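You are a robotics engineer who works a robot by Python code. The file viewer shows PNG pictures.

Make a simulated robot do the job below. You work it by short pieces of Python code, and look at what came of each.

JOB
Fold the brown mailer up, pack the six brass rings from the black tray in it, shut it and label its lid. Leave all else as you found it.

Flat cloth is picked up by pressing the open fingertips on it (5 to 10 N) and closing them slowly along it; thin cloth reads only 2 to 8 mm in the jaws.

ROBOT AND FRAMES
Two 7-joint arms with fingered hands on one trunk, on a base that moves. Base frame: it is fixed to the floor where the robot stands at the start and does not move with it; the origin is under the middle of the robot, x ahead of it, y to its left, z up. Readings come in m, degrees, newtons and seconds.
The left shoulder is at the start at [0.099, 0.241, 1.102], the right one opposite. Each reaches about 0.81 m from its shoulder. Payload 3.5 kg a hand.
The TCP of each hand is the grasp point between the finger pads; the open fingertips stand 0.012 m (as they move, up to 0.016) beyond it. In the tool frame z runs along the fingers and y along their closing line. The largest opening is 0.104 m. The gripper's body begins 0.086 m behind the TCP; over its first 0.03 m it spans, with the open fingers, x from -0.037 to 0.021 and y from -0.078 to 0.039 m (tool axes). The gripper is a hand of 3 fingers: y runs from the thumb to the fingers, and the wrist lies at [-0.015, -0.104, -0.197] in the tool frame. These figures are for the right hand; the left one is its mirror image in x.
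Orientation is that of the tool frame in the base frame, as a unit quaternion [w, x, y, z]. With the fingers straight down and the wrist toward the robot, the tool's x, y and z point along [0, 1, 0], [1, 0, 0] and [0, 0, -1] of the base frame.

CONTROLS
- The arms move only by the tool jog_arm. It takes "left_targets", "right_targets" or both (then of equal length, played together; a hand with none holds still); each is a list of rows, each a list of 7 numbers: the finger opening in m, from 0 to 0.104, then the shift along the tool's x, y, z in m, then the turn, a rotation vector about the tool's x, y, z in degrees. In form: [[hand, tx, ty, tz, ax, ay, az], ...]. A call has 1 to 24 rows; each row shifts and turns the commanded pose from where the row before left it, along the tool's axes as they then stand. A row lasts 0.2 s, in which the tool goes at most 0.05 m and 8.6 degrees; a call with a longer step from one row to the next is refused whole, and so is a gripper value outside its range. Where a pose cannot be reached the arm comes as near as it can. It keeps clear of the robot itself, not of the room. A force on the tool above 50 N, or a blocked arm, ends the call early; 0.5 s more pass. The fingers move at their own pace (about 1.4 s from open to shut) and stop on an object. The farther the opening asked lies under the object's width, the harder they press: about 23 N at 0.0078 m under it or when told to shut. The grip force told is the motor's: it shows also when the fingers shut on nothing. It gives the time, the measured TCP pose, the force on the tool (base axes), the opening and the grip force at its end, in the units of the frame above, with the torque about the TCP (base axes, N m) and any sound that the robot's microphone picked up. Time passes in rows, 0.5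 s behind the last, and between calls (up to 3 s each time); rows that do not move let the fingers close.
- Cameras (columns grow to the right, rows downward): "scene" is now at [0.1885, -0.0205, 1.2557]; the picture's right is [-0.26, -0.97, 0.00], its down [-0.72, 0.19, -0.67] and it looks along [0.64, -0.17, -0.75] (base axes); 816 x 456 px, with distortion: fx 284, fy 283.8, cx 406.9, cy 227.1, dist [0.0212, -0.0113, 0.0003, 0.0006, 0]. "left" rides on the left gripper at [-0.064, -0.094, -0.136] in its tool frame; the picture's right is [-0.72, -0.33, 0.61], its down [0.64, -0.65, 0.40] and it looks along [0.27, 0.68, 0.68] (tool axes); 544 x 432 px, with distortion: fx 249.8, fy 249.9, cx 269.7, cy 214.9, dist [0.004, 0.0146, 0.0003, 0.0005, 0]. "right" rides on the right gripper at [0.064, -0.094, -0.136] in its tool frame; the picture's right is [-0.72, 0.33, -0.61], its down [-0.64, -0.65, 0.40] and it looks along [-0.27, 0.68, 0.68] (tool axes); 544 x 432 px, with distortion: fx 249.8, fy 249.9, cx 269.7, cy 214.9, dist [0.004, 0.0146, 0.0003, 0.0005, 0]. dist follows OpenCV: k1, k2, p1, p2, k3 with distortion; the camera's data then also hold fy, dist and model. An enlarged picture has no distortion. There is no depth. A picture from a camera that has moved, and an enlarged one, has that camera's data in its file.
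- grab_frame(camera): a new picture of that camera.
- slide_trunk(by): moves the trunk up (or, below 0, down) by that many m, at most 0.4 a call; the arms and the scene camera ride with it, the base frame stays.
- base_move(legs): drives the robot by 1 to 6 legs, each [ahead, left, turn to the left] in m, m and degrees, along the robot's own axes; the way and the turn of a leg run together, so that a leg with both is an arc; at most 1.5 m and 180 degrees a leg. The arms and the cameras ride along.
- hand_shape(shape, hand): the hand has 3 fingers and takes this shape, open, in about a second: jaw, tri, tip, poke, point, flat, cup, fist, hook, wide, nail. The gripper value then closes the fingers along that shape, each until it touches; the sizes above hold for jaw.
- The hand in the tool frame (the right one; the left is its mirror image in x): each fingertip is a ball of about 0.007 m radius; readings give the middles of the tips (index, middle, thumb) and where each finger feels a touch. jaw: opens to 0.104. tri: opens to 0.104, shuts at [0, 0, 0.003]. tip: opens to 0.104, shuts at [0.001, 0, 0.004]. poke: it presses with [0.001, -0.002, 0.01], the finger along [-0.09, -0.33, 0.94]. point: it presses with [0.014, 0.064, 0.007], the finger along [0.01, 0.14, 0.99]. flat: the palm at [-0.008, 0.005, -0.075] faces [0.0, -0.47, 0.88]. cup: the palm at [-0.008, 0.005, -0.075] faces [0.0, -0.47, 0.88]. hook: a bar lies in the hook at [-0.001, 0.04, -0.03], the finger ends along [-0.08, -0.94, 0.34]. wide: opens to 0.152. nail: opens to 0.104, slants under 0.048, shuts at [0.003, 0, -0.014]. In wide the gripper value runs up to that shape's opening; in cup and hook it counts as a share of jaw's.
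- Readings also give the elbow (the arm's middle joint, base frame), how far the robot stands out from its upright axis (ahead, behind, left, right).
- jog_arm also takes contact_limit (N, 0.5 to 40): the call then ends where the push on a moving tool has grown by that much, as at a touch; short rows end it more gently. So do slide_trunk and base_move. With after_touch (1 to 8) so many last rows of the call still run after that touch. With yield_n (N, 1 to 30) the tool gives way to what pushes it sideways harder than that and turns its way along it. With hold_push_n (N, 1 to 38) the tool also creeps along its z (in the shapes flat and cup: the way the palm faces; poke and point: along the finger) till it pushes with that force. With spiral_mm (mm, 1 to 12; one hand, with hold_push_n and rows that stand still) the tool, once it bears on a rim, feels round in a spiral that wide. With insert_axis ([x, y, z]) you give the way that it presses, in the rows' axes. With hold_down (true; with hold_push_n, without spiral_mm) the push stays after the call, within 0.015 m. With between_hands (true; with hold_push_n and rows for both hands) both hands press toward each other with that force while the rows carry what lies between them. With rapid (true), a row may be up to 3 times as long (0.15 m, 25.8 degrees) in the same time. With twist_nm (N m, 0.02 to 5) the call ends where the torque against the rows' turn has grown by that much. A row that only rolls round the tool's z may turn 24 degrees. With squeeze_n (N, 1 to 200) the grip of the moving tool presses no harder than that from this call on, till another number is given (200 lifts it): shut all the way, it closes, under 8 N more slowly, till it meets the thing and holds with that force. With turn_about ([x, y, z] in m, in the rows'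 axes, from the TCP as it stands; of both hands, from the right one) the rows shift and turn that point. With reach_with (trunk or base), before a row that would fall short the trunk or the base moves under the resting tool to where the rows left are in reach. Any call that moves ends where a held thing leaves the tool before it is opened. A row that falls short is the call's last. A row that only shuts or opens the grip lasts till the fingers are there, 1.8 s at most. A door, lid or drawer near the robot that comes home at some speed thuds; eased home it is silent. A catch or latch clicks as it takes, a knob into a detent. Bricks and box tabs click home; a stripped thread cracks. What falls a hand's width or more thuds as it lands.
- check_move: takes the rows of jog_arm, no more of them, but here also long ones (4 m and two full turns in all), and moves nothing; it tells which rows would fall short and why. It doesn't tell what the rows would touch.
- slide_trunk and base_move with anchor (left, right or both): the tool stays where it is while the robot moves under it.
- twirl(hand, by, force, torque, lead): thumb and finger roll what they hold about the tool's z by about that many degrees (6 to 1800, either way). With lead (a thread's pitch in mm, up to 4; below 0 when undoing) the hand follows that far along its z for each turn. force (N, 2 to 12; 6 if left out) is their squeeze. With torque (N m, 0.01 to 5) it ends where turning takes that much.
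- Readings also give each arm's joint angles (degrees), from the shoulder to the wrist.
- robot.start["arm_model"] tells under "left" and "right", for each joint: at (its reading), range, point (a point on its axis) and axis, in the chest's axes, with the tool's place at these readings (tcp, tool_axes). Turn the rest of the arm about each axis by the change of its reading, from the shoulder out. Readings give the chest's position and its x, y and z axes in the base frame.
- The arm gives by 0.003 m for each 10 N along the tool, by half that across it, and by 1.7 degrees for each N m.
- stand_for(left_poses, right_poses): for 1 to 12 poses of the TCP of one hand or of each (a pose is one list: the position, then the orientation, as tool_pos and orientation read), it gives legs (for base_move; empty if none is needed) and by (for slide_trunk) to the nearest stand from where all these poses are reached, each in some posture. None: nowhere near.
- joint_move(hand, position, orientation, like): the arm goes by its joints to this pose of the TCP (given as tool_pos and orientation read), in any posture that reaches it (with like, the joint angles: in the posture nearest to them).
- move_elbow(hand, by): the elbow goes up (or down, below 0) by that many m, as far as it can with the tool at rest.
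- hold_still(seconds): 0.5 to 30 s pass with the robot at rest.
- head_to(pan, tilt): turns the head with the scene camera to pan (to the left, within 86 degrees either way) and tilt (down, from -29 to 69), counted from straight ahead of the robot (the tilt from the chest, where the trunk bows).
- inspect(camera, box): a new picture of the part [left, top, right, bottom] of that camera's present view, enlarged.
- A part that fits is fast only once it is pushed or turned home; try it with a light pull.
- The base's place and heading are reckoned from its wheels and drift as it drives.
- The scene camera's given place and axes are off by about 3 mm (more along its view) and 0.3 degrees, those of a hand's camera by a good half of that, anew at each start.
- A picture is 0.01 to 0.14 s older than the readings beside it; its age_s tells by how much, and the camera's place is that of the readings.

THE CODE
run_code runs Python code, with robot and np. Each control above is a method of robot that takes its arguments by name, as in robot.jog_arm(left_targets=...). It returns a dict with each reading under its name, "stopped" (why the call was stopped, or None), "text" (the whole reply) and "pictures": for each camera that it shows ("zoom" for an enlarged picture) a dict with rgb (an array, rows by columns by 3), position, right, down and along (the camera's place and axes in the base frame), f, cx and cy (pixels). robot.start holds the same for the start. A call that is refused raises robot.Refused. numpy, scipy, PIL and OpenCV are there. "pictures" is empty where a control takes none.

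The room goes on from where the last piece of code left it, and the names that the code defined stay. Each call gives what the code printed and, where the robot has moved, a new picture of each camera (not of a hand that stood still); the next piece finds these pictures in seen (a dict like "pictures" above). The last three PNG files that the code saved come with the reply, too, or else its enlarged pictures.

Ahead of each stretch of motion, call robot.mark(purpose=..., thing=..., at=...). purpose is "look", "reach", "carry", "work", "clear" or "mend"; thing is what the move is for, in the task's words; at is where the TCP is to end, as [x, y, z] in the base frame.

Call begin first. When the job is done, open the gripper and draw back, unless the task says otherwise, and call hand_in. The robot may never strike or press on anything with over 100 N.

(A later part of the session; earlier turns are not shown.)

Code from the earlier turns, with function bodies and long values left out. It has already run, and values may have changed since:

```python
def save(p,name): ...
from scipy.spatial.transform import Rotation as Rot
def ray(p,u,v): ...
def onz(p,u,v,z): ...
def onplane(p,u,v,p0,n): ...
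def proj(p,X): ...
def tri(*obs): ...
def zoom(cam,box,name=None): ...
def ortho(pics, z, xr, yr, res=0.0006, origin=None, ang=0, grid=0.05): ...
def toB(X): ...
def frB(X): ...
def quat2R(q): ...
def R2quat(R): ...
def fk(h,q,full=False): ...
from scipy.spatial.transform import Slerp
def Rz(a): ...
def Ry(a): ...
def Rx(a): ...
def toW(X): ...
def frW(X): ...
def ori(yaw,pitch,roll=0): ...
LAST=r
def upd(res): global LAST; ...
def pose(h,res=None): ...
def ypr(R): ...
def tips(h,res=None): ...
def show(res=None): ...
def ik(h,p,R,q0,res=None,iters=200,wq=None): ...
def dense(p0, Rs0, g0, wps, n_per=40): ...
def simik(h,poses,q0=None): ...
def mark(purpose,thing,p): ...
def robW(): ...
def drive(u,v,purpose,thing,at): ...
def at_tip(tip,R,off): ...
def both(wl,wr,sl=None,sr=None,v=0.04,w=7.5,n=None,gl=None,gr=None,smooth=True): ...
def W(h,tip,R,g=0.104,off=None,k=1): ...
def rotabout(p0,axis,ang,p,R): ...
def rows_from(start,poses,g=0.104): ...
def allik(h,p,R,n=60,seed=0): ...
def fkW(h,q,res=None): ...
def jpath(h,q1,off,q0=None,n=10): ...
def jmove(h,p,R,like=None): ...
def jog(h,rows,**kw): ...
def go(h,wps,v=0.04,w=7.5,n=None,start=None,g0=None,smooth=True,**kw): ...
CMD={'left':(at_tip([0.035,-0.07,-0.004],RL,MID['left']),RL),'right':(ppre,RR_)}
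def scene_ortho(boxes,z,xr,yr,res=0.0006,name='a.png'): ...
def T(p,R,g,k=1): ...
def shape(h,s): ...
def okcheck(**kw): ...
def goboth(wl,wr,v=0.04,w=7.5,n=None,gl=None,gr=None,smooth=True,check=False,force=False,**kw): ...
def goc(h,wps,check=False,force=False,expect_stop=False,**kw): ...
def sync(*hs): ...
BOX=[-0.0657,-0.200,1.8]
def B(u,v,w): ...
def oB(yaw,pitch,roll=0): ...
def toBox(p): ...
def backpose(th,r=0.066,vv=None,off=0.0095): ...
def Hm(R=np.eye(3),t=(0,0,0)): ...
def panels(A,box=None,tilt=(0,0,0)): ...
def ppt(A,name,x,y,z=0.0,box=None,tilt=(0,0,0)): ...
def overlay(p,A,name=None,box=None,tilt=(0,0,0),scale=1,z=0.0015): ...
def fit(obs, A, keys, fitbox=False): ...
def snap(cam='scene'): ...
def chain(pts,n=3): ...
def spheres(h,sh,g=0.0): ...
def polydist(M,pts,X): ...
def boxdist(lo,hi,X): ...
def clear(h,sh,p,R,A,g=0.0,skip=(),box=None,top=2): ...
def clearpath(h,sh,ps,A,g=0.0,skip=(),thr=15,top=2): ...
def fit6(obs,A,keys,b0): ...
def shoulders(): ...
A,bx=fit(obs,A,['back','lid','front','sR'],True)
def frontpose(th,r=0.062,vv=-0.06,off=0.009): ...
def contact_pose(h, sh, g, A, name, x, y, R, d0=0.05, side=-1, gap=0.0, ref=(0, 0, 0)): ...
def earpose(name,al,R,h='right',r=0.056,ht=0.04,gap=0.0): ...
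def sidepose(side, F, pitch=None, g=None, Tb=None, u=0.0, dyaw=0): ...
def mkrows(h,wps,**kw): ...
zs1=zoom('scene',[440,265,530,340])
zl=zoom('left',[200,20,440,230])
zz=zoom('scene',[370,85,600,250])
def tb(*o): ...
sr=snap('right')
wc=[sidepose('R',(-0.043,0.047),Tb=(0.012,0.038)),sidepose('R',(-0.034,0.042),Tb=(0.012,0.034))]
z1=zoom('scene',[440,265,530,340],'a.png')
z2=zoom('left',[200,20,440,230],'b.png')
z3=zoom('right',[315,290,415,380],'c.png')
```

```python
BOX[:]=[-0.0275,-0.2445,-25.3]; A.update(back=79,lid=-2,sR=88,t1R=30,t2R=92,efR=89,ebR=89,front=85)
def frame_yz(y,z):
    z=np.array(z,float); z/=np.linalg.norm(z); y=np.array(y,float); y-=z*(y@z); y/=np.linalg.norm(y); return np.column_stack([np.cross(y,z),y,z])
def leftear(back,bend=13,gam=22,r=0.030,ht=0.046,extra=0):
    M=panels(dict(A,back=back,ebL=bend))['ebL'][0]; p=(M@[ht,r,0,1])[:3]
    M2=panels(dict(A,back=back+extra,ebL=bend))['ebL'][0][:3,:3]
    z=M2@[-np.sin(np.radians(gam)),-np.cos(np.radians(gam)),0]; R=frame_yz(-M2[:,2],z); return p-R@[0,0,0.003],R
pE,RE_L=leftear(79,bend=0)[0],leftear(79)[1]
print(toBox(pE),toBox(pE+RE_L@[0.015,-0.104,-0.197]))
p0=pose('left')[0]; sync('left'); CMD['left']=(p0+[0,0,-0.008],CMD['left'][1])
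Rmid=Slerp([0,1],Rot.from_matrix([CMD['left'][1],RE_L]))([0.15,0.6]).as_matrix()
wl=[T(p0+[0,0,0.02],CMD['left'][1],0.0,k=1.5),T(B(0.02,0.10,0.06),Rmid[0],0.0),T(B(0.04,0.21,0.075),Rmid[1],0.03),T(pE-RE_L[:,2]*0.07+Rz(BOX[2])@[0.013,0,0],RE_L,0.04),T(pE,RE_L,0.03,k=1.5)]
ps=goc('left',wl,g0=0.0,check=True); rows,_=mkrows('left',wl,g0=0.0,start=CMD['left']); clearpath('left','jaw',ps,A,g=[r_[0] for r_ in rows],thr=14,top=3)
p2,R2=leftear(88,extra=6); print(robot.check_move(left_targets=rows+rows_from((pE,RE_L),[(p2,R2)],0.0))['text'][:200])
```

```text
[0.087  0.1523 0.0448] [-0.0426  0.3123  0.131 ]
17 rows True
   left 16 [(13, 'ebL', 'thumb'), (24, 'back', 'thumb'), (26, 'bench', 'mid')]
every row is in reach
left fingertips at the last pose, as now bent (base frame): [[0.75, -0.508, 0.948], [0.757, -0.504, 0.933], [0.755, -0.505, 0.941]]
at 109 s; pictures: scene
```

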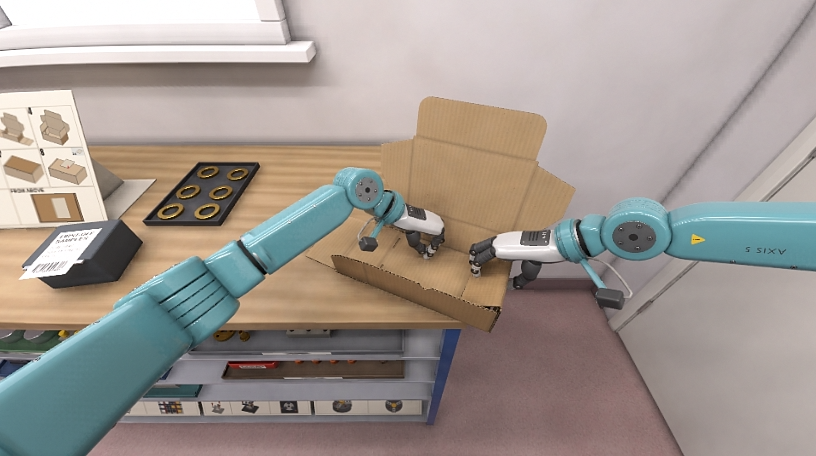

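```python
w_=sidepose('R',(-0.054,0.063),Tb=(0.0115,0.042)); print(w_[2])
mark('mend','right side wall of the brown mailer',w_[0])
goc('right',[w_],v=0.01,w=6,g0=0.032); show()
mark('reach','left back ear of the brown mailer',pE)
goc('left',wl[:4],g0=0.0); show()
s=snap(); overlay(zoom('scene',[300,170,600,370]),dict(A,t2R=85),'a.png')
```

```text
0.05428408246098802
t 110.0 stopped None []
left p [ 0.0186 -0.2247  0.0065] ypr [-80.1   6.2   0.7] F [-1.5  2.5 26.2] w 0.0003 22.9 jaw q [63.1, 10.3, -59.0, 69.8, 75.0, -61.8, -37.0]
   tips [[0.0124, -0.2233, 0.0043], [0.0287, -0.2247, 0.005], [0.0208, -0.2251, 0.0065]] []
right p [-0.0721 -0.3376  0.0527] ypr [64.7 16.9  0.2] F [-1.  -1.4  0. ] w 0.0524 0.1 jaw q [99.4, 63.4, -116.8, 115.9, -67.4, 17.1, 142.8]
   tips [[-0.0629, -0.3034, 0.059], [-0.0454, -0.3098, 0.0608], [-0.0853, -0.3643, 0.041]] [('right_touch', [[0.0056, 0.0305, 0.0076], None, [0.0, -0.0268, 0.005]])]
t 113.5 stopped None []
left p [ 0.1466 -0.0886  0.0637] ypr [ 10.8 -25.1 -62.1] F [0.1 0.5 0.3] w 0.0396 0.0 jaw q [68.4, 12.4, -34.1, 27.2, 97.7, -62.9, 2.0]
   tips [[0.1721, -0.1008, 0.062], [0.1702, -0.0919, 0.0471], [0.119, -0.0858, 0.0683]] []
right p [-0.0707 -0.3382  0.0531] ypr [64.7 16.9  0.2] F [ 0.8  0.1 -0.2] w 0.0505 0.0 jaw q [99.5, 63.4, -116.7, 115.9, -67.4, 17.1, 142.8]
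   tips [[-0.0621, -0.305, 0.0589], [-0.0463, -0.313, 0.0605], [-0.0823, -0.363, 0.0419]] [('right_touch', [None, [-0.0118, 0.0301, 0.0089], [0.0004, -0.0231, 0.0039]])]
at 114 s; pictures: scene, right, left, a.png
```

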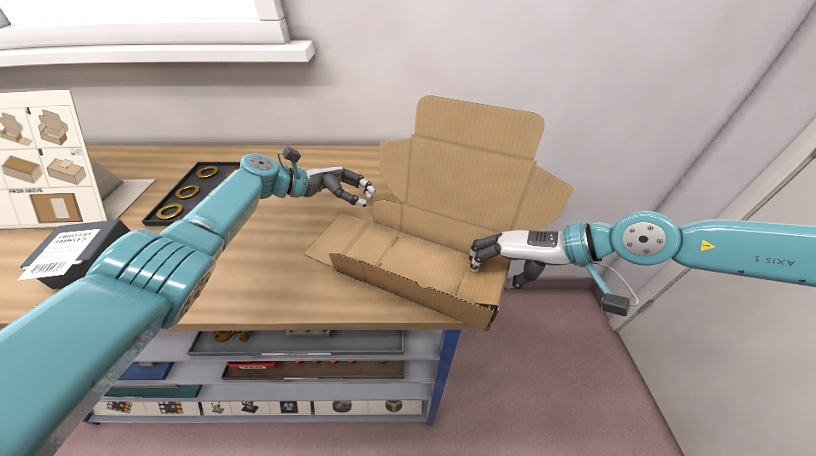

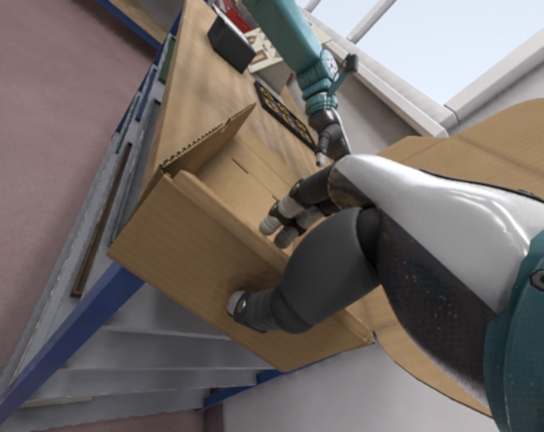

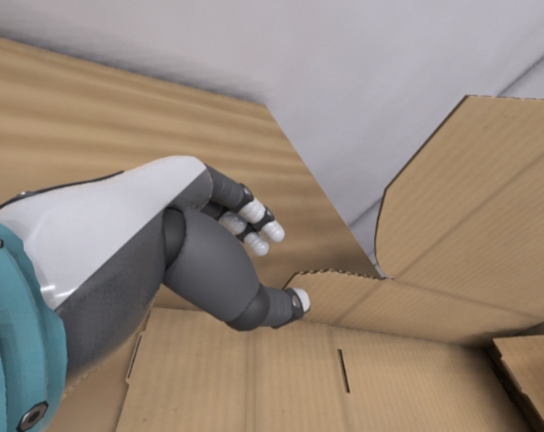

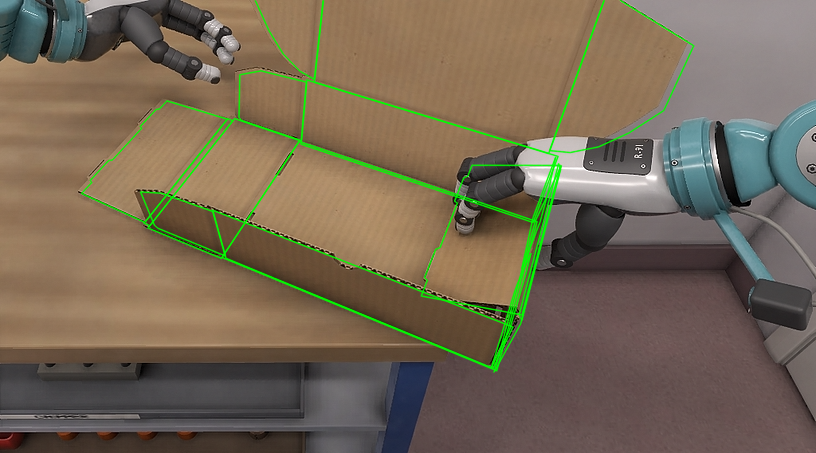

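```python
BOX[:]=[-0.0268,-0.2428,-25.3]; sync('left')
pE,RE_L=leftear(79,bend=0)[0],leftear(79)[1]
rows,_=mkrows('left',[T(pE,RE_L,0.022)],v=0.025,g0=0.04,start=CMD['left']); rows+=[[0.0]+[0.0]*6]
assert okcheck(left_targets=rows); jog('left',rows); CMD['left']=(pE,RE_L); show()
p2,R2=leftear(88,bend=4,extra=0); R2=leftear(88,extra=5)[1]; p2=p2+[0,0,-0.0015]
mark('work','back wall of the brown mailer',p2)
goc('left',[T(p2,R2,0.0)],v=0.004,w=3.5,g0=0.0); show()
s=snap(); overlay(zoom('scene',[300,80,620,360]),dict(A,t2R=85,back=88),'a.png'); z3=zoom('right',[315,290,415,380],'c.png')
```

```text
t 116.3 stopped None []
left p [ 0.1153 -0.1418  0.0447] ypr [  9.6 -24.4 -63.5] F [-0.   0.8  0.1] w 0.0007 22.8 jaw q [58.4, 14.7, -39.1, 47.6, 96.7, -54.0, 12.7]
   tips [[0.1188, -0.1493, 0.0483], [0.1201, -0.1406, 0.0321], [0.1085, -0.1418, 0.0449]] [('left_touch', [[-0.0079, 0.0003, 0.0033], [0.0105, 0.0023, 0.0016], [-0.0013, -0.0015, 0.0028]])]
right p [-0.0707 -0.3382  0.053 ] ypr [64.7 17.1  0.3] F [0.5 0.1 0.9] w 0.0507 0.1 jaw q [99.4, 63.4, -116.7, 115.9, -67.3, 17.1, 142.6]
   tips [[-0.0621, -0.305, 0.059], [-0.0459, -0.3135, 0.0607], [-0.0824, -0.364, 0.042]] [('right_touch', [[0.0062, 0.0283, 0.0078], [-0.0128, 0.0303, 0.0086], [0.0005, -0.0229, 0.0037]])]
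t 117.6 stopped None []
left p [ 0.107  -0.1374  0.0455] ypr [-20.7   8.6 -68.4] F [ 1.  -0.1  1.7] w 0.0004 22.9 jaw q [50.1, 14.9, -31.0, 52.9, 102.6, -49.9, -4.5]
   tips [[0.1096, -0.1446, 0.0505], [0.1148, -0.1371, 0.0348], [0.0987, -0.138, 0.0452]] [('left_touch', [[-0.0075, 0.0009, 0.0038], [0.0109, 0.0029, 0.0013], [-0.0012, -0.0016, 0.0032]])]
right p [-0.0707 -0.3382  0.0529] ypr [64.8 17.   0.2] F [-0.7 -0.4  0.7] w 0.0506 0.0 jaw q [99.4, 63.4, -116.7, 115.9, -67.3, 17.1, 142.7]
   tips [[-0.0622, -0.305, 0.0588], [-0.0463, -0.3138, 0.0597], [-0.0835, -0.3626, 0.0413]] [('right_touch', [[0.0056, 0.0294, 0.0076], [-0.0132, 0.0297, 0.0085], [0.0007, -0.0232, 0.0041]])]
at 118 s; pictures: scene, left, a.png, c.png
```

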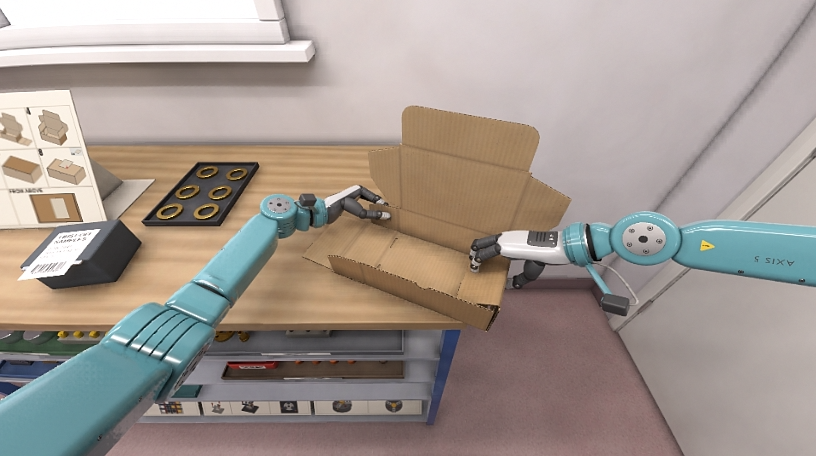

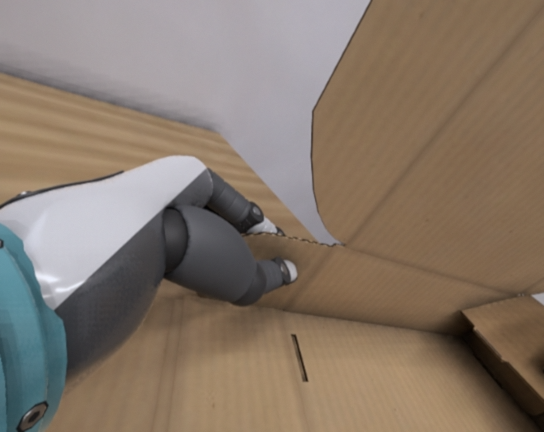

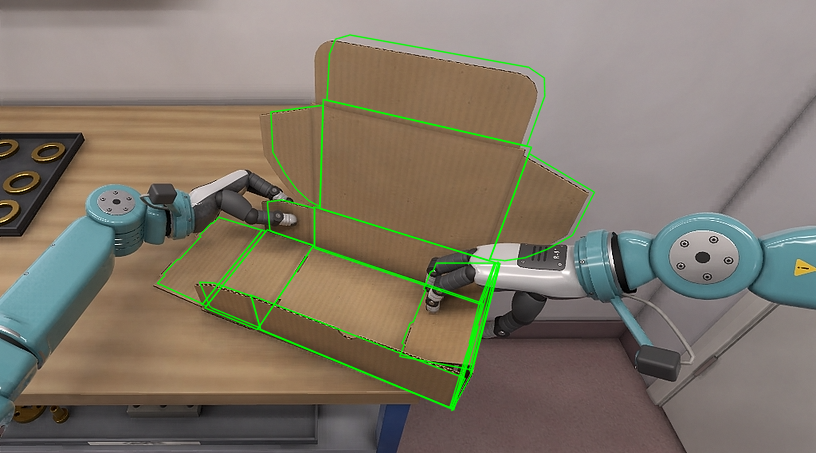

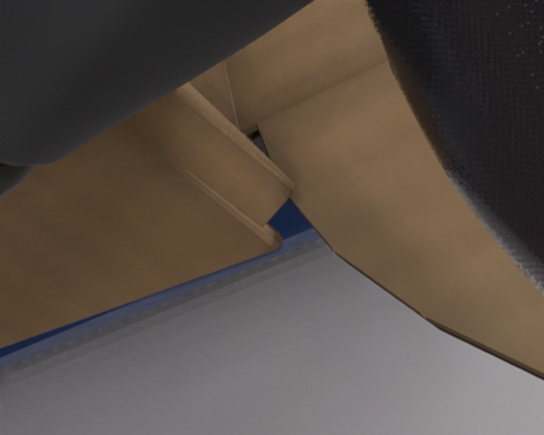

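```python
z1=zoom('scene',[360,95,590,260],'a.png'); z2=zoom('left',[430,270,544,400],'b.png'); z4=zoom('scene',[440,265,530,340],'c.png')
```

```text
at 118 s; pictures: a.png, b.png, c.png
```

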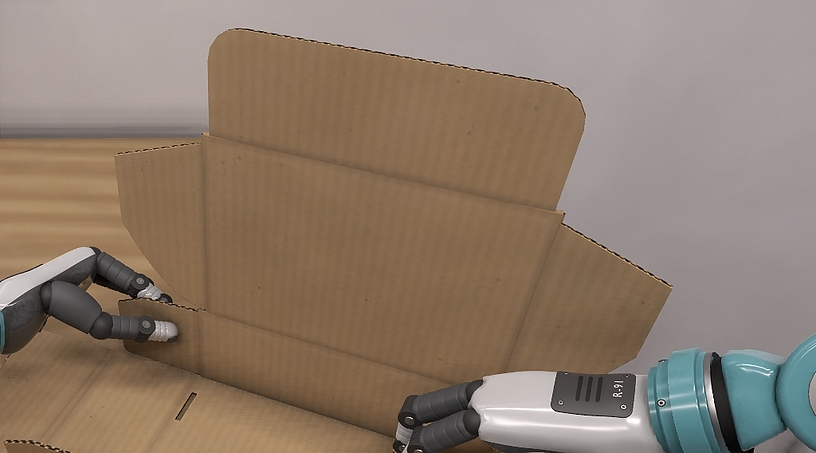

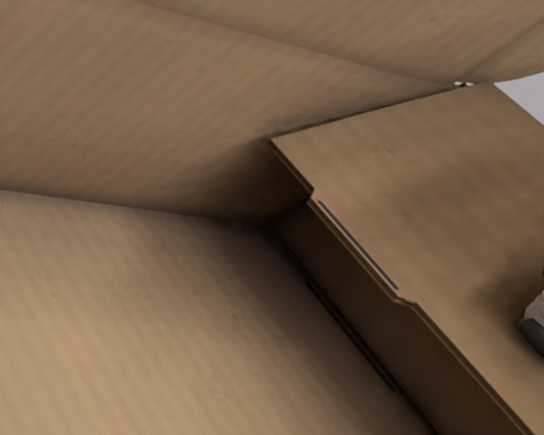

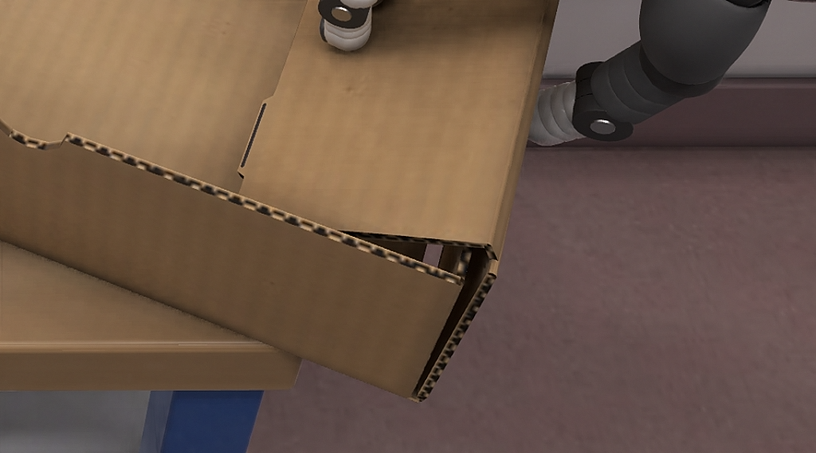

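```python
obs=[(z1,202,135,'lid',.1535,.1115),(z1,565,213,'lid',.1535,-.1115),(z1,114,156,'dL',.1225,.0685),(z1,672,288,'dR',.1225,-.0685),(z1,636,359,'dR',.067,-.0685),(z1,186,406,'base',.0415,.1165),(z1,201,312,'back',.0775,.1115),
 (z4,463,282,'front',-.077,-.1195,0),(z4,411,396,'front',0,-.1195,0),(z4,66,137,'front',-.077,-.011,0),(z4,492,277,'sR',-.08,-.078,0),(z4,489,246,'t2R',-.076,0,0),(z4,240,174,'t2R',-.056,-.0785,0)]
A,bx=fit(obs,A,['back','lid','front','sR','t1R','t2R'],True); BOX[:]=[float(x) for x in bx]; print([toBox(t).round(4) for t in tips('right')])
```

```text
{'back': 91.7, 'lid': -2.6, 'front': 86.0, 'sR': 87.2, 't1R': 28.0, 't2R': 94.7, 'u_mm': -25.0, 'v_mm': -239.9, 'ang': -23.9} res [2.1, 0.5, -2.5, 1.3, 1.3, 0.6, -1.3, -0.0, -1.8, -0.8, -0.4, 0.8, 5.0, 3.5, -1.2, -0.5, -2.2, 0.3, 2.6, 1.3, 0.6, -2.2, 0.9, 0.6, -1.2, 0.7]
[array([-0.0077, -0.0746,  0.0598]), array([ 0.0104, -0.0762,  0.0607]), array([-0.0039, -0.1359,  0.0423])]
at 118 s; pictures: none, as the robot has not moved
```

```python
sync('right')
wc=[sidepose('R',(-0.046,0.051),Tb=(0.011,0.039)),sidepose('R',(-0.036,0.043),Tb=(0.011,0.035)),sidepose('R',(-0.024,0.039),Tb=(0.011,0.033))]
print([(round(w_[2],3),ypr(w_[1]).round(0)) for w_ in wc])
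mark('work','right side wall of the brown mailer',wc[-1][0])
goc('right',wc,v=0.003,w=3,g0=0.0525,contact_limit=12,expect_stop=True); show(); print([toBox(t).round(4) for t in tips('right')])
z1=zoom('scene',[440,265,530,340],'a.png'); z2=zoom('left',[430,270,544,400],'b.png')
```

```text
[(0.044, array([66., 12.,  0.])), (0.033, array([66., 10.,  0.])), (0.021, array([66., 10.,  0.]))]
t 119.5 stopped None []
left p [ 0.1067 -0.1354  0.0449] ypr [-20.7   8.7 -68.5] F [1.4 2.3 2.3] w 0.0 22.8 jaw q [50.3, 14.9, -31.0, 52.6, 102.7, -50.0, -4.6]
   tips [[0.1092, -0.1425, 0.0499], [0.1144, -0.1351, 0.0342], [0.0983, -0.1359, 0.0446]] [('left_touch', [[-0.0064, 0.0007, 0.0054], [0.0108, 0.0021, 0.0005], [-0.0013, -0.0019, 0.0026]])]
right p [-0.0722 -0.3459  0.038 ] ypr [65.9  9.3  0.1] F [-3.7 -5.5  1.7] w 0.0277 16.3 jaw q [105.1, 59.4, -122.6, 114.7, -74.4, 21.2, 151.7]
   tips [[-0.071, -0.3276, 0.0381], [-0.0547, -0.334, 0.0391], [-0.0783, -0.356, 0.0348]] [('right_touch', [[0.0059, 0.0127, 0.0027], None, [0.001, -0.0073, 0.0014]])]
[array([-0.0066, -0.0988,  0.0391]), array([ 0.0109, -0.0981,  0.0401]), array([-0.0018, -0.1278,  0.0358])]
at 120 s; pictures: scene, right, a.png, b.png
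```

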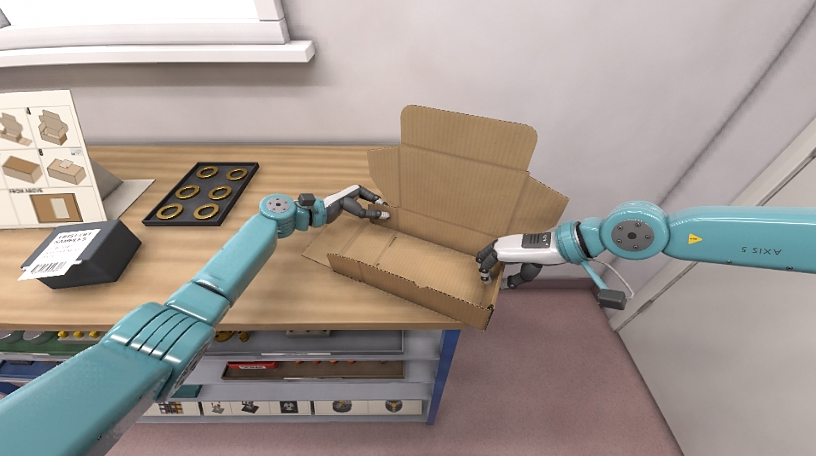

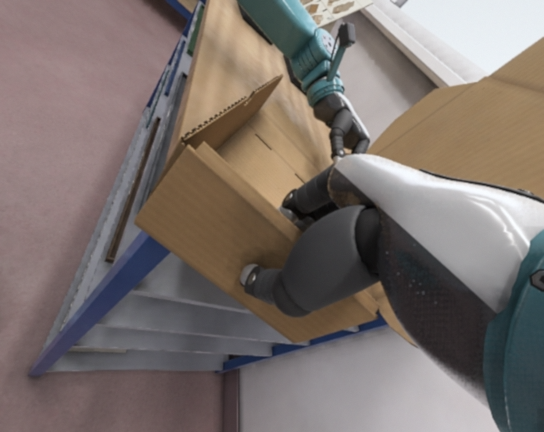

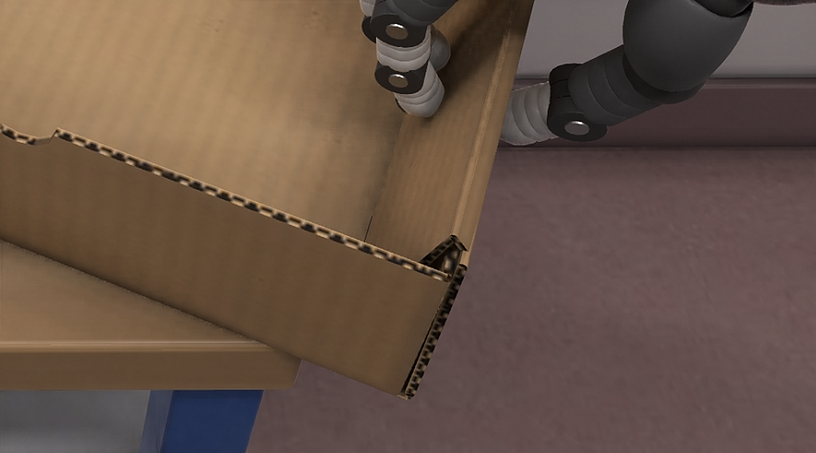

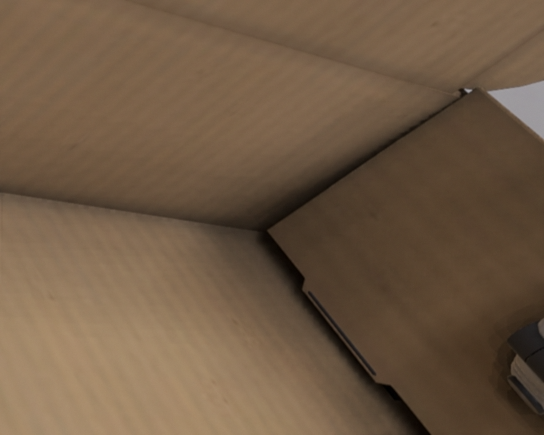

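```python
p,R=CMD['right']; p2=p+Rz(BOX[2])@[0,-0.005,-0.002]
rows=rows_from((p,R),[(p+(p2-p)*k/3,R) for k in (1,2,3)],[0.016,0.008,0.0])+[[0.0]+[0.0]*6]*2
mark('work','right side wall of the brown mailer',p2)
jog('right',rows); CMD['right']=(p2,R); show(); print([l for l in LAST['text'].split('\n') if not l.startswith(('left_','right_'))]); print([toBox(t).round(4) for t in tips('right')])
z1=zoom('scene',[440,265,530,340],'a.png'); z2=zoom('left',[430,270,544,420],'b.png')
```

```text
t 121.1 stopped None []
left p [ 0.1088 -0.1356  0.0458] ypr [-20.6   8.8 -68.5] F [3.6 4.2 1.5] w 0.0 23.3 jaw q [50.3, 14.9, -30.9, 52.6, 102.7, -50.0, -4.6]
   tips [[0.1108, -0.141, 0.0497], [0.1166, -0.1353, 0.0351], [0.1018, -0.1357, 0.0451]] [('left_mean force', [4.02, 3.17, 1.92]), ('left_touch', [[-0.005, 0.0003, 0.0044], [0.0111, 0.0012, 0.0022], [-0.001, -0.0022, 0.0025]])]
right p [-0.0741 -0.3491  0.0361] ypr [65.9  9.3  0. ] F [-3.8 -3.   3.2] w 0.017 22.9 jaw q [104.4, 60.2, -122.2, 114.6, -73.6, 21.4, 150.0]
   tips [[-0.0749, -0.3342, 0.0352], [-0.058, -0.3403, 0.0362], [-0.0777, -0.3548, 0.0348]] [('right_mean force', [-4.07, -2.15, 3.82]), ('right_touch', [[0.0065, 0.0095, 0.0023], [-0.0107, 0.0093, 0.0003], [0.0008, -0.0017, 0.0017]])]
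['time_s: 121.1', "right joints allow a turn about the tool's z of: [0.0, -340.0]", 'trunk travel left (down, up): [-0.325, 0.429]', 'robot x, y, heading: [0.1389, -0.4627, -8.1]', 'stands out: [0.68, 0.24, 0.374, 0.564]', 'chest position: [0.1794, -0.4656, 1.232]', 'chest axes: [[0.9842, -0.1402, -0.1079], [0.141, 0.99, -0.0002], [0.1068, -0.0151, 0.9942]]', 'head pan, tilt: [-0.1, 45.0]']
[array([-0.0075, -0.1064,  0.0362]), array([ 0.0104, -0.1052,  0.0372]), array([-0.0017, -0.1264,  0.0358])]
at 121 s; pictures: scene, right, a.png, b.png
```

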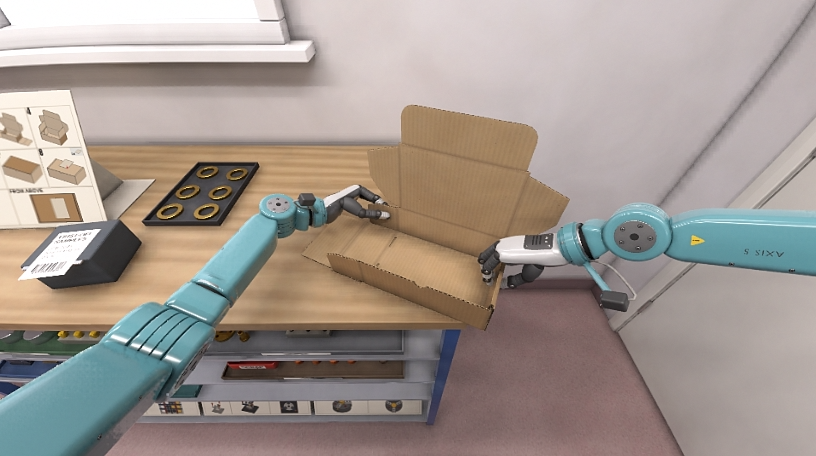

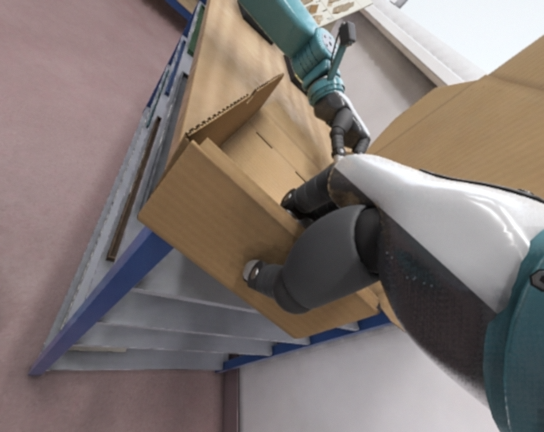

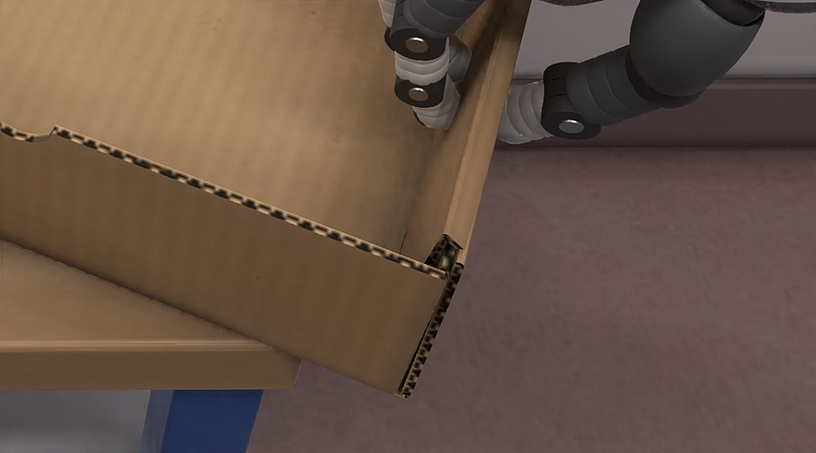

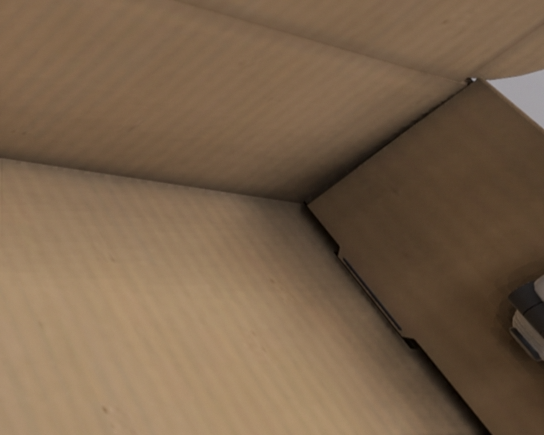

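```python
z1=zoom('scene',[455,285,515,335],'a.png'); z2=zoom('left',[470,320,544,400],'b.png'); z3=zoom('right',[160,115,240,185],'c.png')
```

```text
at 121 s; pictures: a.png, b.png, c.png
```

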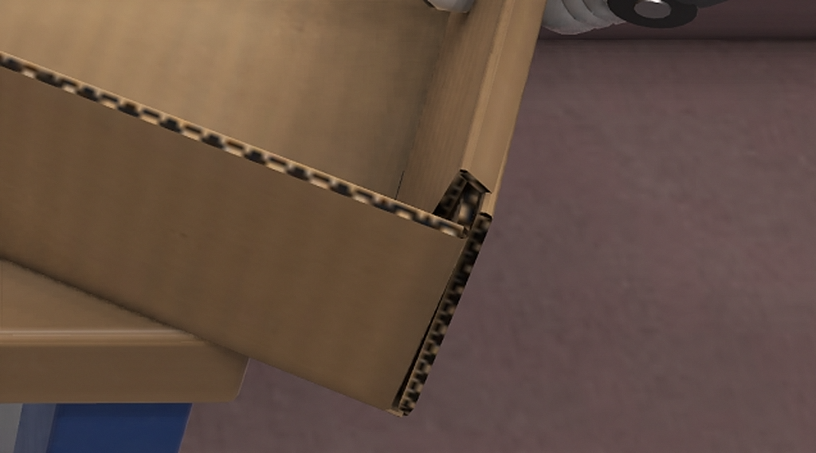

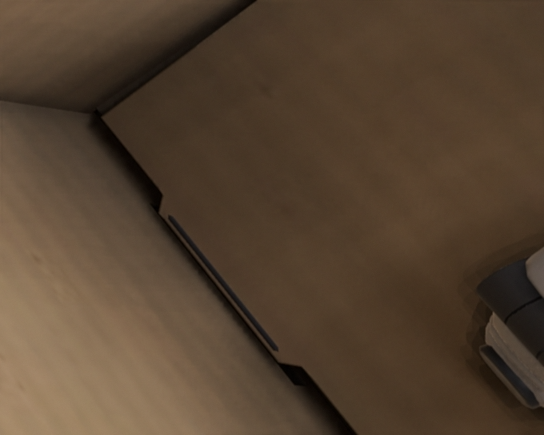

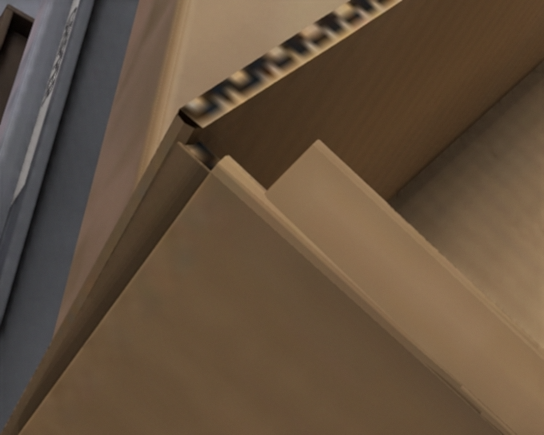

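```python
def sounds(): print([l for l in LAST['text'].split('\n') if not l.startswith(('left','right','trunk','robot x','stands','chest','head','time_s'))])
p,R=CMD['right']; p2=p+[0,0,-0.013]
mark('work','right side wall of the brown mailer',p2)
goc('right',[T(p2,R,0.0)],v=0.003,g0=0.0,contact_limit=34,expect_stop=True); show(); sounds(); print([toBox(t).round(4) for t in tips('right')])
z1=zoom('scene',[455,285,515,335],'a.png'); z2=zoom('left',[470,320,544,400],'b.png'); z3=zoom('right',[160,100,260,185],'c.png')
```

```text
t 122.5 stopped None []
left p [ 0.1076 -0.1359  0.0504] ypr [-21.2   9.4 -68.7] F [3.3 3.  6.8] w 0.0 22.6 jaw q [50.5, 14.9, -30.8, 52.7, 102.8, -50.0, -4.6]
   tips [[0.1107, -0.1432, 0.0546], [0.1141, -0.1359, 0.0401], [0.1, -0.1374, 0.0507]] [('left_touch', [[-0.0062, 0.0007, 0.0037], [0.0113, 0.0007, 0.0012], [-0.0016, -0.0021, 0.0034]])]
right p [-0.0744 -0.3516  0.0314] ypr [66.   9.8 -0.3] F [-6.7 -9.3 20.6] w 0.0181 23.1 jaw q [103.1, 60.4, -121.9, 114.1, -73.2, 20.6, 148.6]
   tips [[-0.0738, -0.3383, 0.0319], [-0.06, -0.3433, 0.0319], [-0.0767, -0.3562, 0.0311]] [('right_touch', [[0.005, 0.008, 0.0006], [-0.01, 0.0079, 0.0016], [0.0016, -0.0001, -0.0006]])]
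[]
[array([-0.0048, -0.1098,  0.0329]), array([ 0.0098, -0.1088,  0.0329]), array([-0.0002, -0.1273,  0.0321])]
at 123 s; pictures: scene, right, left, a.png, b.png, c.png
```

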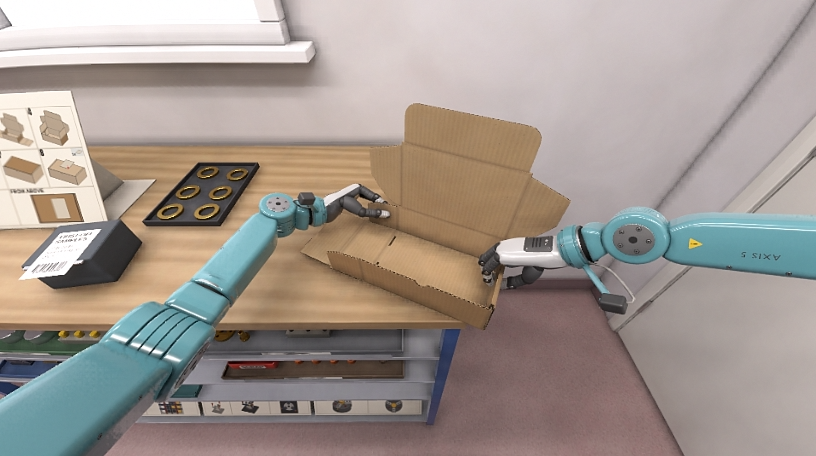

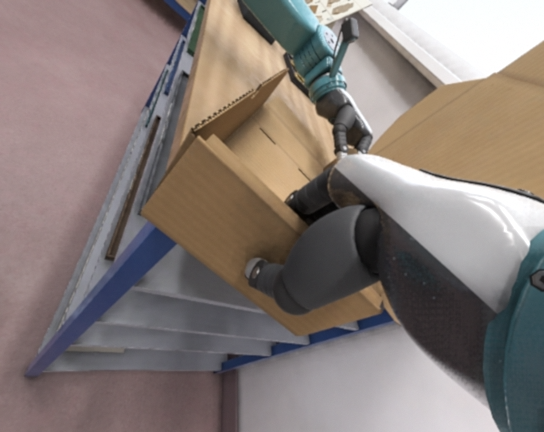

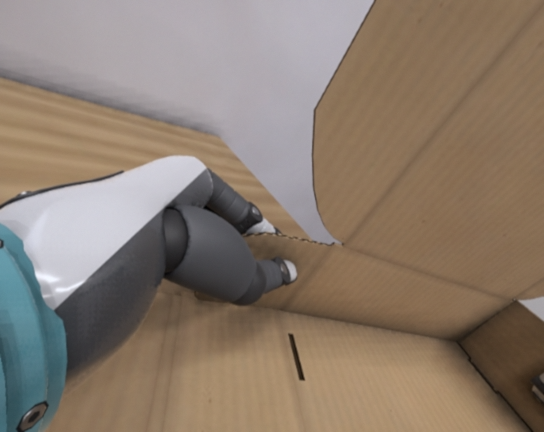

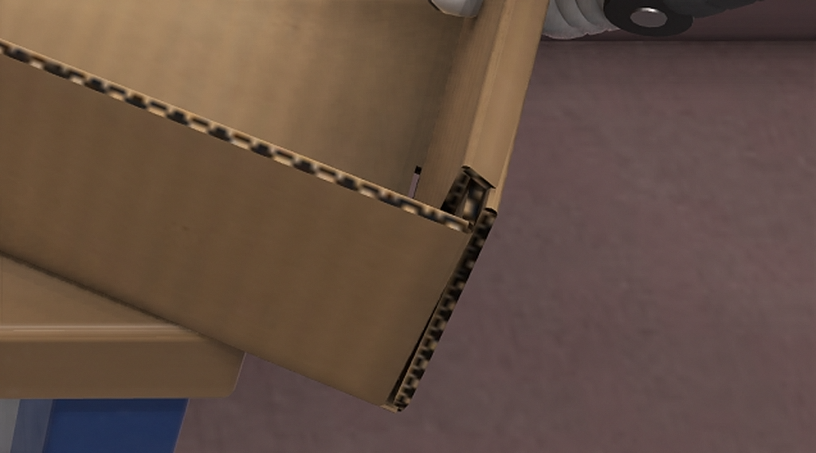

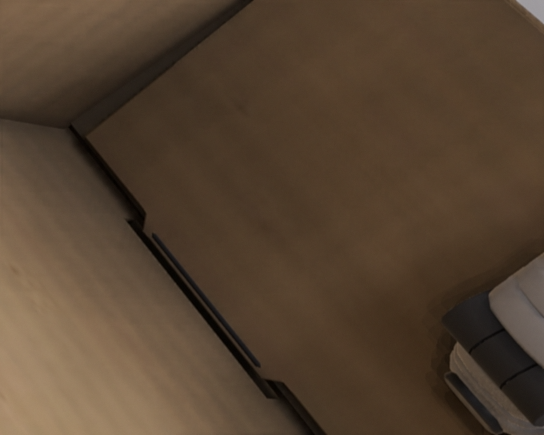

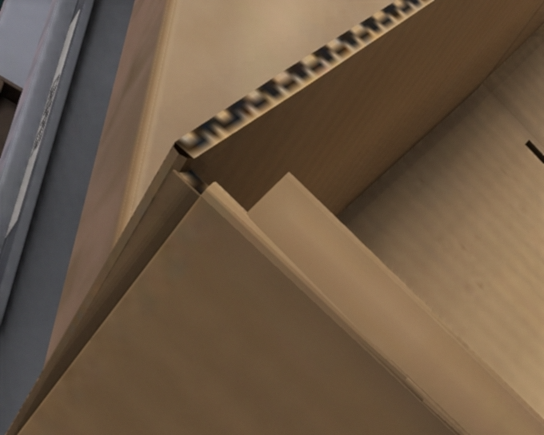

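```python
p,R=CMD['right']; pu=p+[0,0,0.0125]
mark('clear','left back ear of the brown mailer',[-0.17,0.17,0.13])
goc('right',[T(pu,R,0.0)],v=0.007,g0=0.0)
pL,RLe=CMD['left']
jog('left',[[0.03]+[0.0]*6])
wl=[T(pL-RLe[:,2]*0.065+Rz(BOX[2])@[0.008,0,0],RLe,0.035,k=1.2),T([0.03,0.02,0.12],Slerp([0,1],Rot.from_matrix([RLe,ori(-70,42)]))(0.4).as_matrix(),0.02),T([-0.17,0.13,0.14],ori(-70,42),0.0)]
rows,ps=mkrows('left',wl,g0=0.03,start=CMD['left']); clearpath('left','jaw',ps,A,g=[r_[0] for r_ in rows],thr=10)
goc('left',wl,g0=0.03); show()
s=snap(); overlay(zoom('scene',[300,80,620,360]),dict(A,sR=90,t1R=66,t2R=114),'a.png')
```

```text
left 0 [(7, 'ebL', 'thumb'), (42, 'bench', 'mid')]
t 127.7 stopped None []
left p [-0.1705  0.1312  0.1396] ypr [-70.3  42.1   0.3] F [-0.2 -0.6  0.4] w 0.0001 22.3 jaw q [-11.8, 46.1, 33.9, 113.4, 126.7, -79.8, -65.2]
   tips [[-0.1741, 0.1238, 0.1392], [-0.1581, 0.1294, 0.1396], [-0.1713, 0.1337, 0.1329]] []
right p [-0.0737 -0.3499  0.0353] ypr [65.9  9.5  0.1] F [-0.9 -1.4  1. ] w 0.012 22.6 jaw q [103.9, 60.3, -121.8, 114.4, -73.3, 21.4, 149.5]
   tips [[-0.0738, -0.3357, 0.0343], [-0.0587, -0.3412, 0.0341], [-0.0767, -0.354, 0.0347]] [('right_touch', [[0.0058, 0.0087, 0.003], [-0.0098, 0.0092, 0.002], [0.0009, -0.0001, 0.0007]])]
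at 128 s; pictures: scene, right, left, a.png
```

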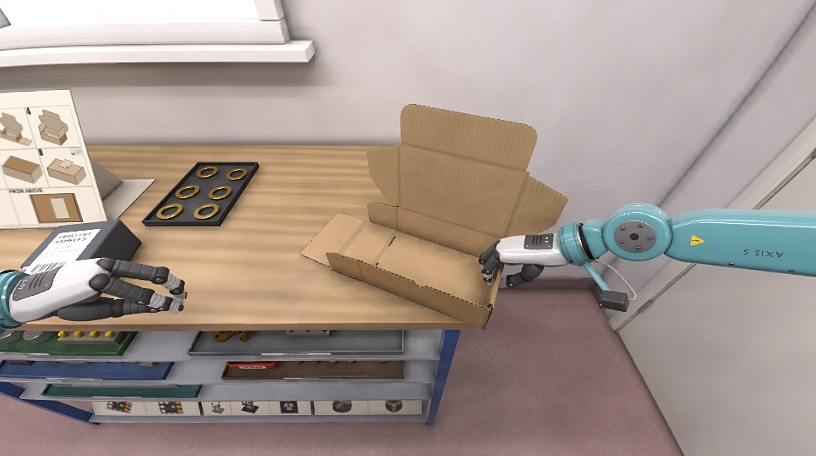

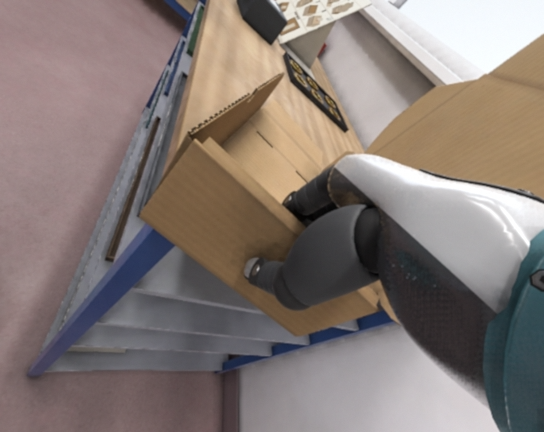

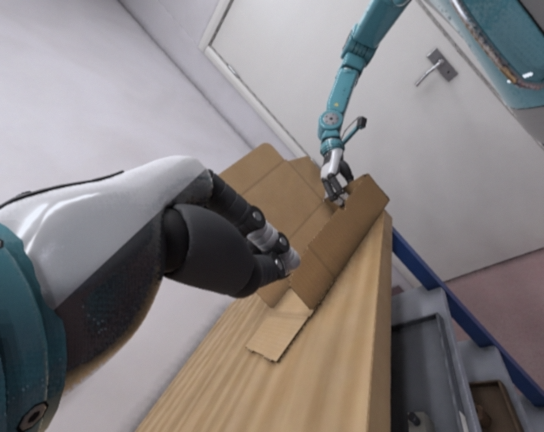

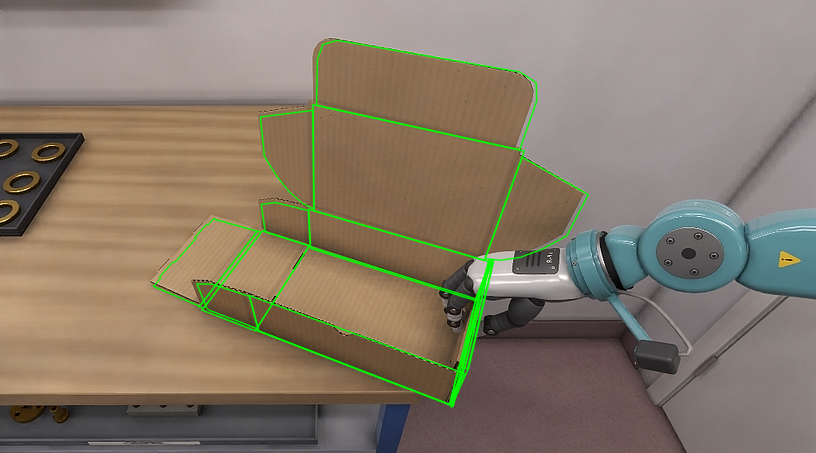

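```python
def carry_poses(pR,b0,b1,n=3,lift=0.002):
    p,R=pR; out=[]; loc=Rz(-b0[2])@(p-[b0[0],b0[1],0]); Rl=Rz(-b0[2])@R
    for t in np.linspace(0,1,n+1)[1:]:
        b=np.array(b0)*(1-t)+np.array(b1)*t; out.append((np.array([b[0],b[1],lift if t<1 else 0])+Rz(b[2])@loc,Rz(b[2])@Rl))
    return out
b0=[-0.024,-0.237,-23.9]; b1=[-0.04,-0.10,20.0]
cp=carry_poses(CMD['right'],b0,b1,n=5)
wr=[T(p_,R_,0.0) for p_,R_ in cp]
mark('carry','brown mailer',wr[-1][0])
goc('right',wr,v=0.016,w=4,g0=0.0); BOX[:]=b1; show(); sounds()
A.update(sR=90,t1R=66,t2R=114,back=91,lid=-2,front=86)
s=snap(); overlay(s,A,'a.png',scale=1.6)
```

```text
t 130.9 stopped None []
left p [-0.1704  0.1312  0.1392] ypr [-70.2  41.8   0.1] F [-0.3 -0.5 -0.8] w 0.0001 22.8 jaw q [-11.6, 46.2, 33.6, 113.1, 126.7, -79.9, -65.0]
   tips [[-0.1753, 0.1293, 0.1364], [-0.1576, 0.1287, 0.1391], [-0.1654, 0.1297, 0.1402]] []
right p [ 0.0036 -0.2152  0.0359] ypr [109.9  10.1   0.3] F [-0.3  0.5  2.2] w 0.0122 22.9 jaw q [87.2, 18.2, -96.7, 56.6, -43.5, 67.8, 93.6]
   tips [[-0.0049, -0.2033, 0.0361], [0.0098, -0.1997, 0.0355], [0.0039, -0.2213, 0.0342]] [('right_touch', [[0.0052, 0.011, 0.003], [-0.0105, 0.0069, 0.0004], [0.0016, -0.0003, 0.0009]])]
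[]
at 131 s; pictures: scene, right, a.png
```

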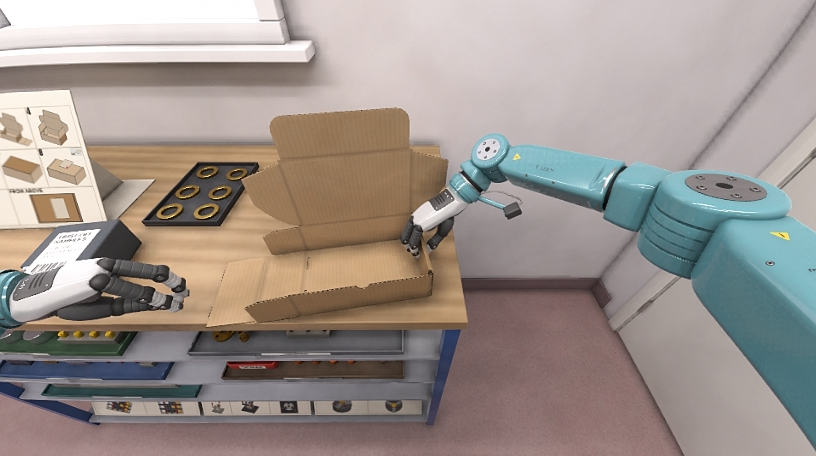

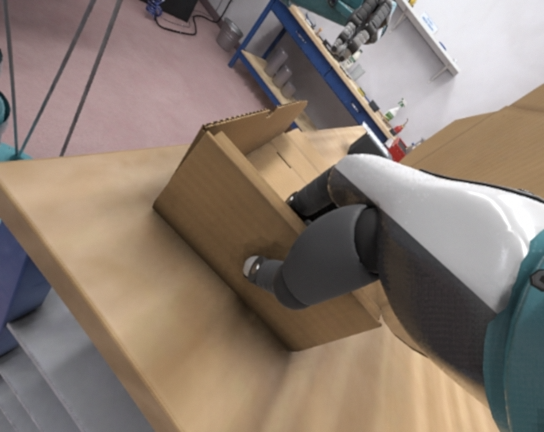

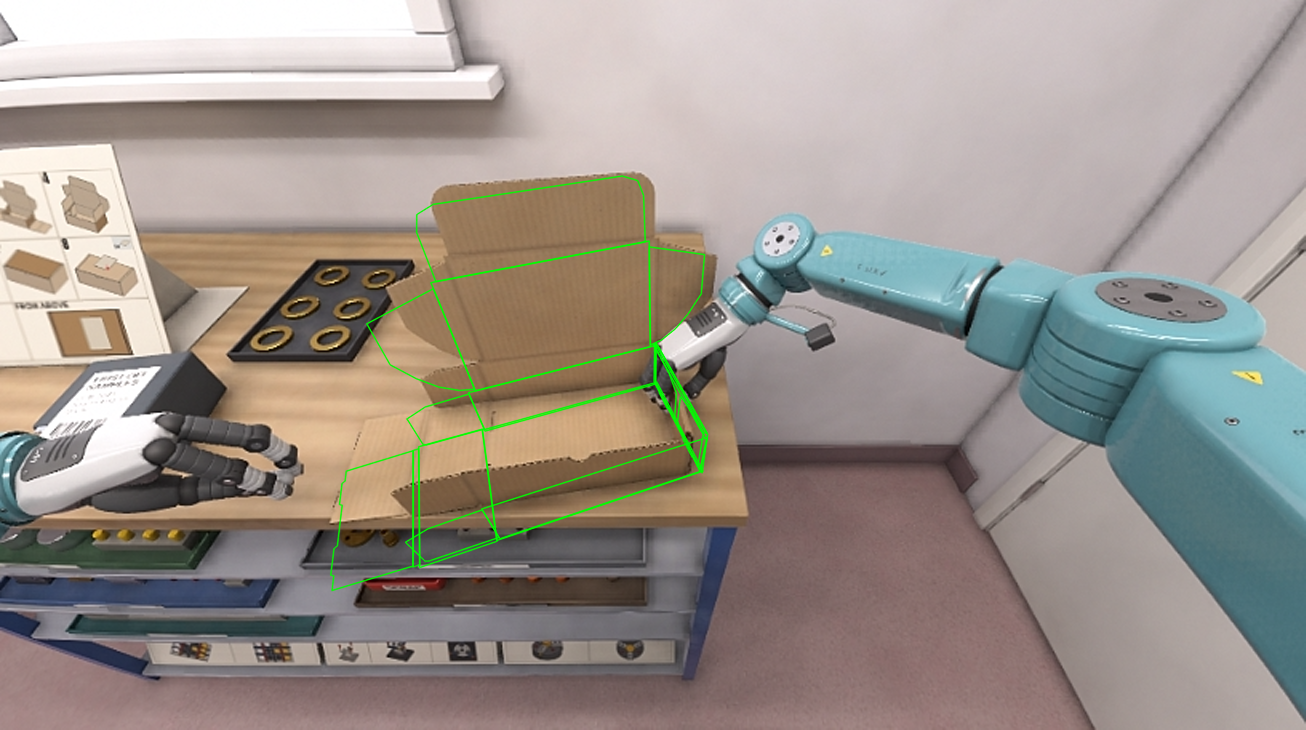

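```python
p,R=CMD['right']; p2=p+[0,0,-0.017]
mark('work','right side wall of the brown mailer',p2)
goc('right',[T(p2,R,0.0)],v=0.003,g0=0.0,contact_limit=36,expect_stop=True); show(); sounds()
z1=zoom('scene',[385,225,455,305],'a.png'); z3=zoom('right',[180,95,280,185],'c.png')
```

```text
t 133.0 stopped None []
left p [-0.1698  0.1318  0.1406] ypr [-70.2  41.8   0.1] F [ 0.1 -1.1 -0.2] w 0.0001 23.4 jaw q [-11.6, 46.2, 33.6, 113.0, 126.7, -79.9, -65.1]
   tips [[-0.1734, 0.1306, 0.138], [-0.1546, 0.1273, 0.1408], [-0.1641, 0.1318, 0.1428]] []
right p [ 0.0057 -0.2147  0.0326] ypr [109.7  10.7  -0.2] F [ 0.6 -5.5 27.2] w 0.0135 23.2 jaw q [86.4, 17.9, -96.2, 55.1, -43.2, 68.0, 92.3]
   tips [[-0.0065, -0.203, 0.0317], [0.0115, -0.1982, 0.033], [0.004, -0.2191, 0.0322]] [('right_touch', [[0.0077, 0.0113, 0.0036], [-0.0102, 0.008, 0.001], [0.0027, 0.001, -0.0005]])]
[]
at 133 s; pictures: scene, right, a.png, c.png
```

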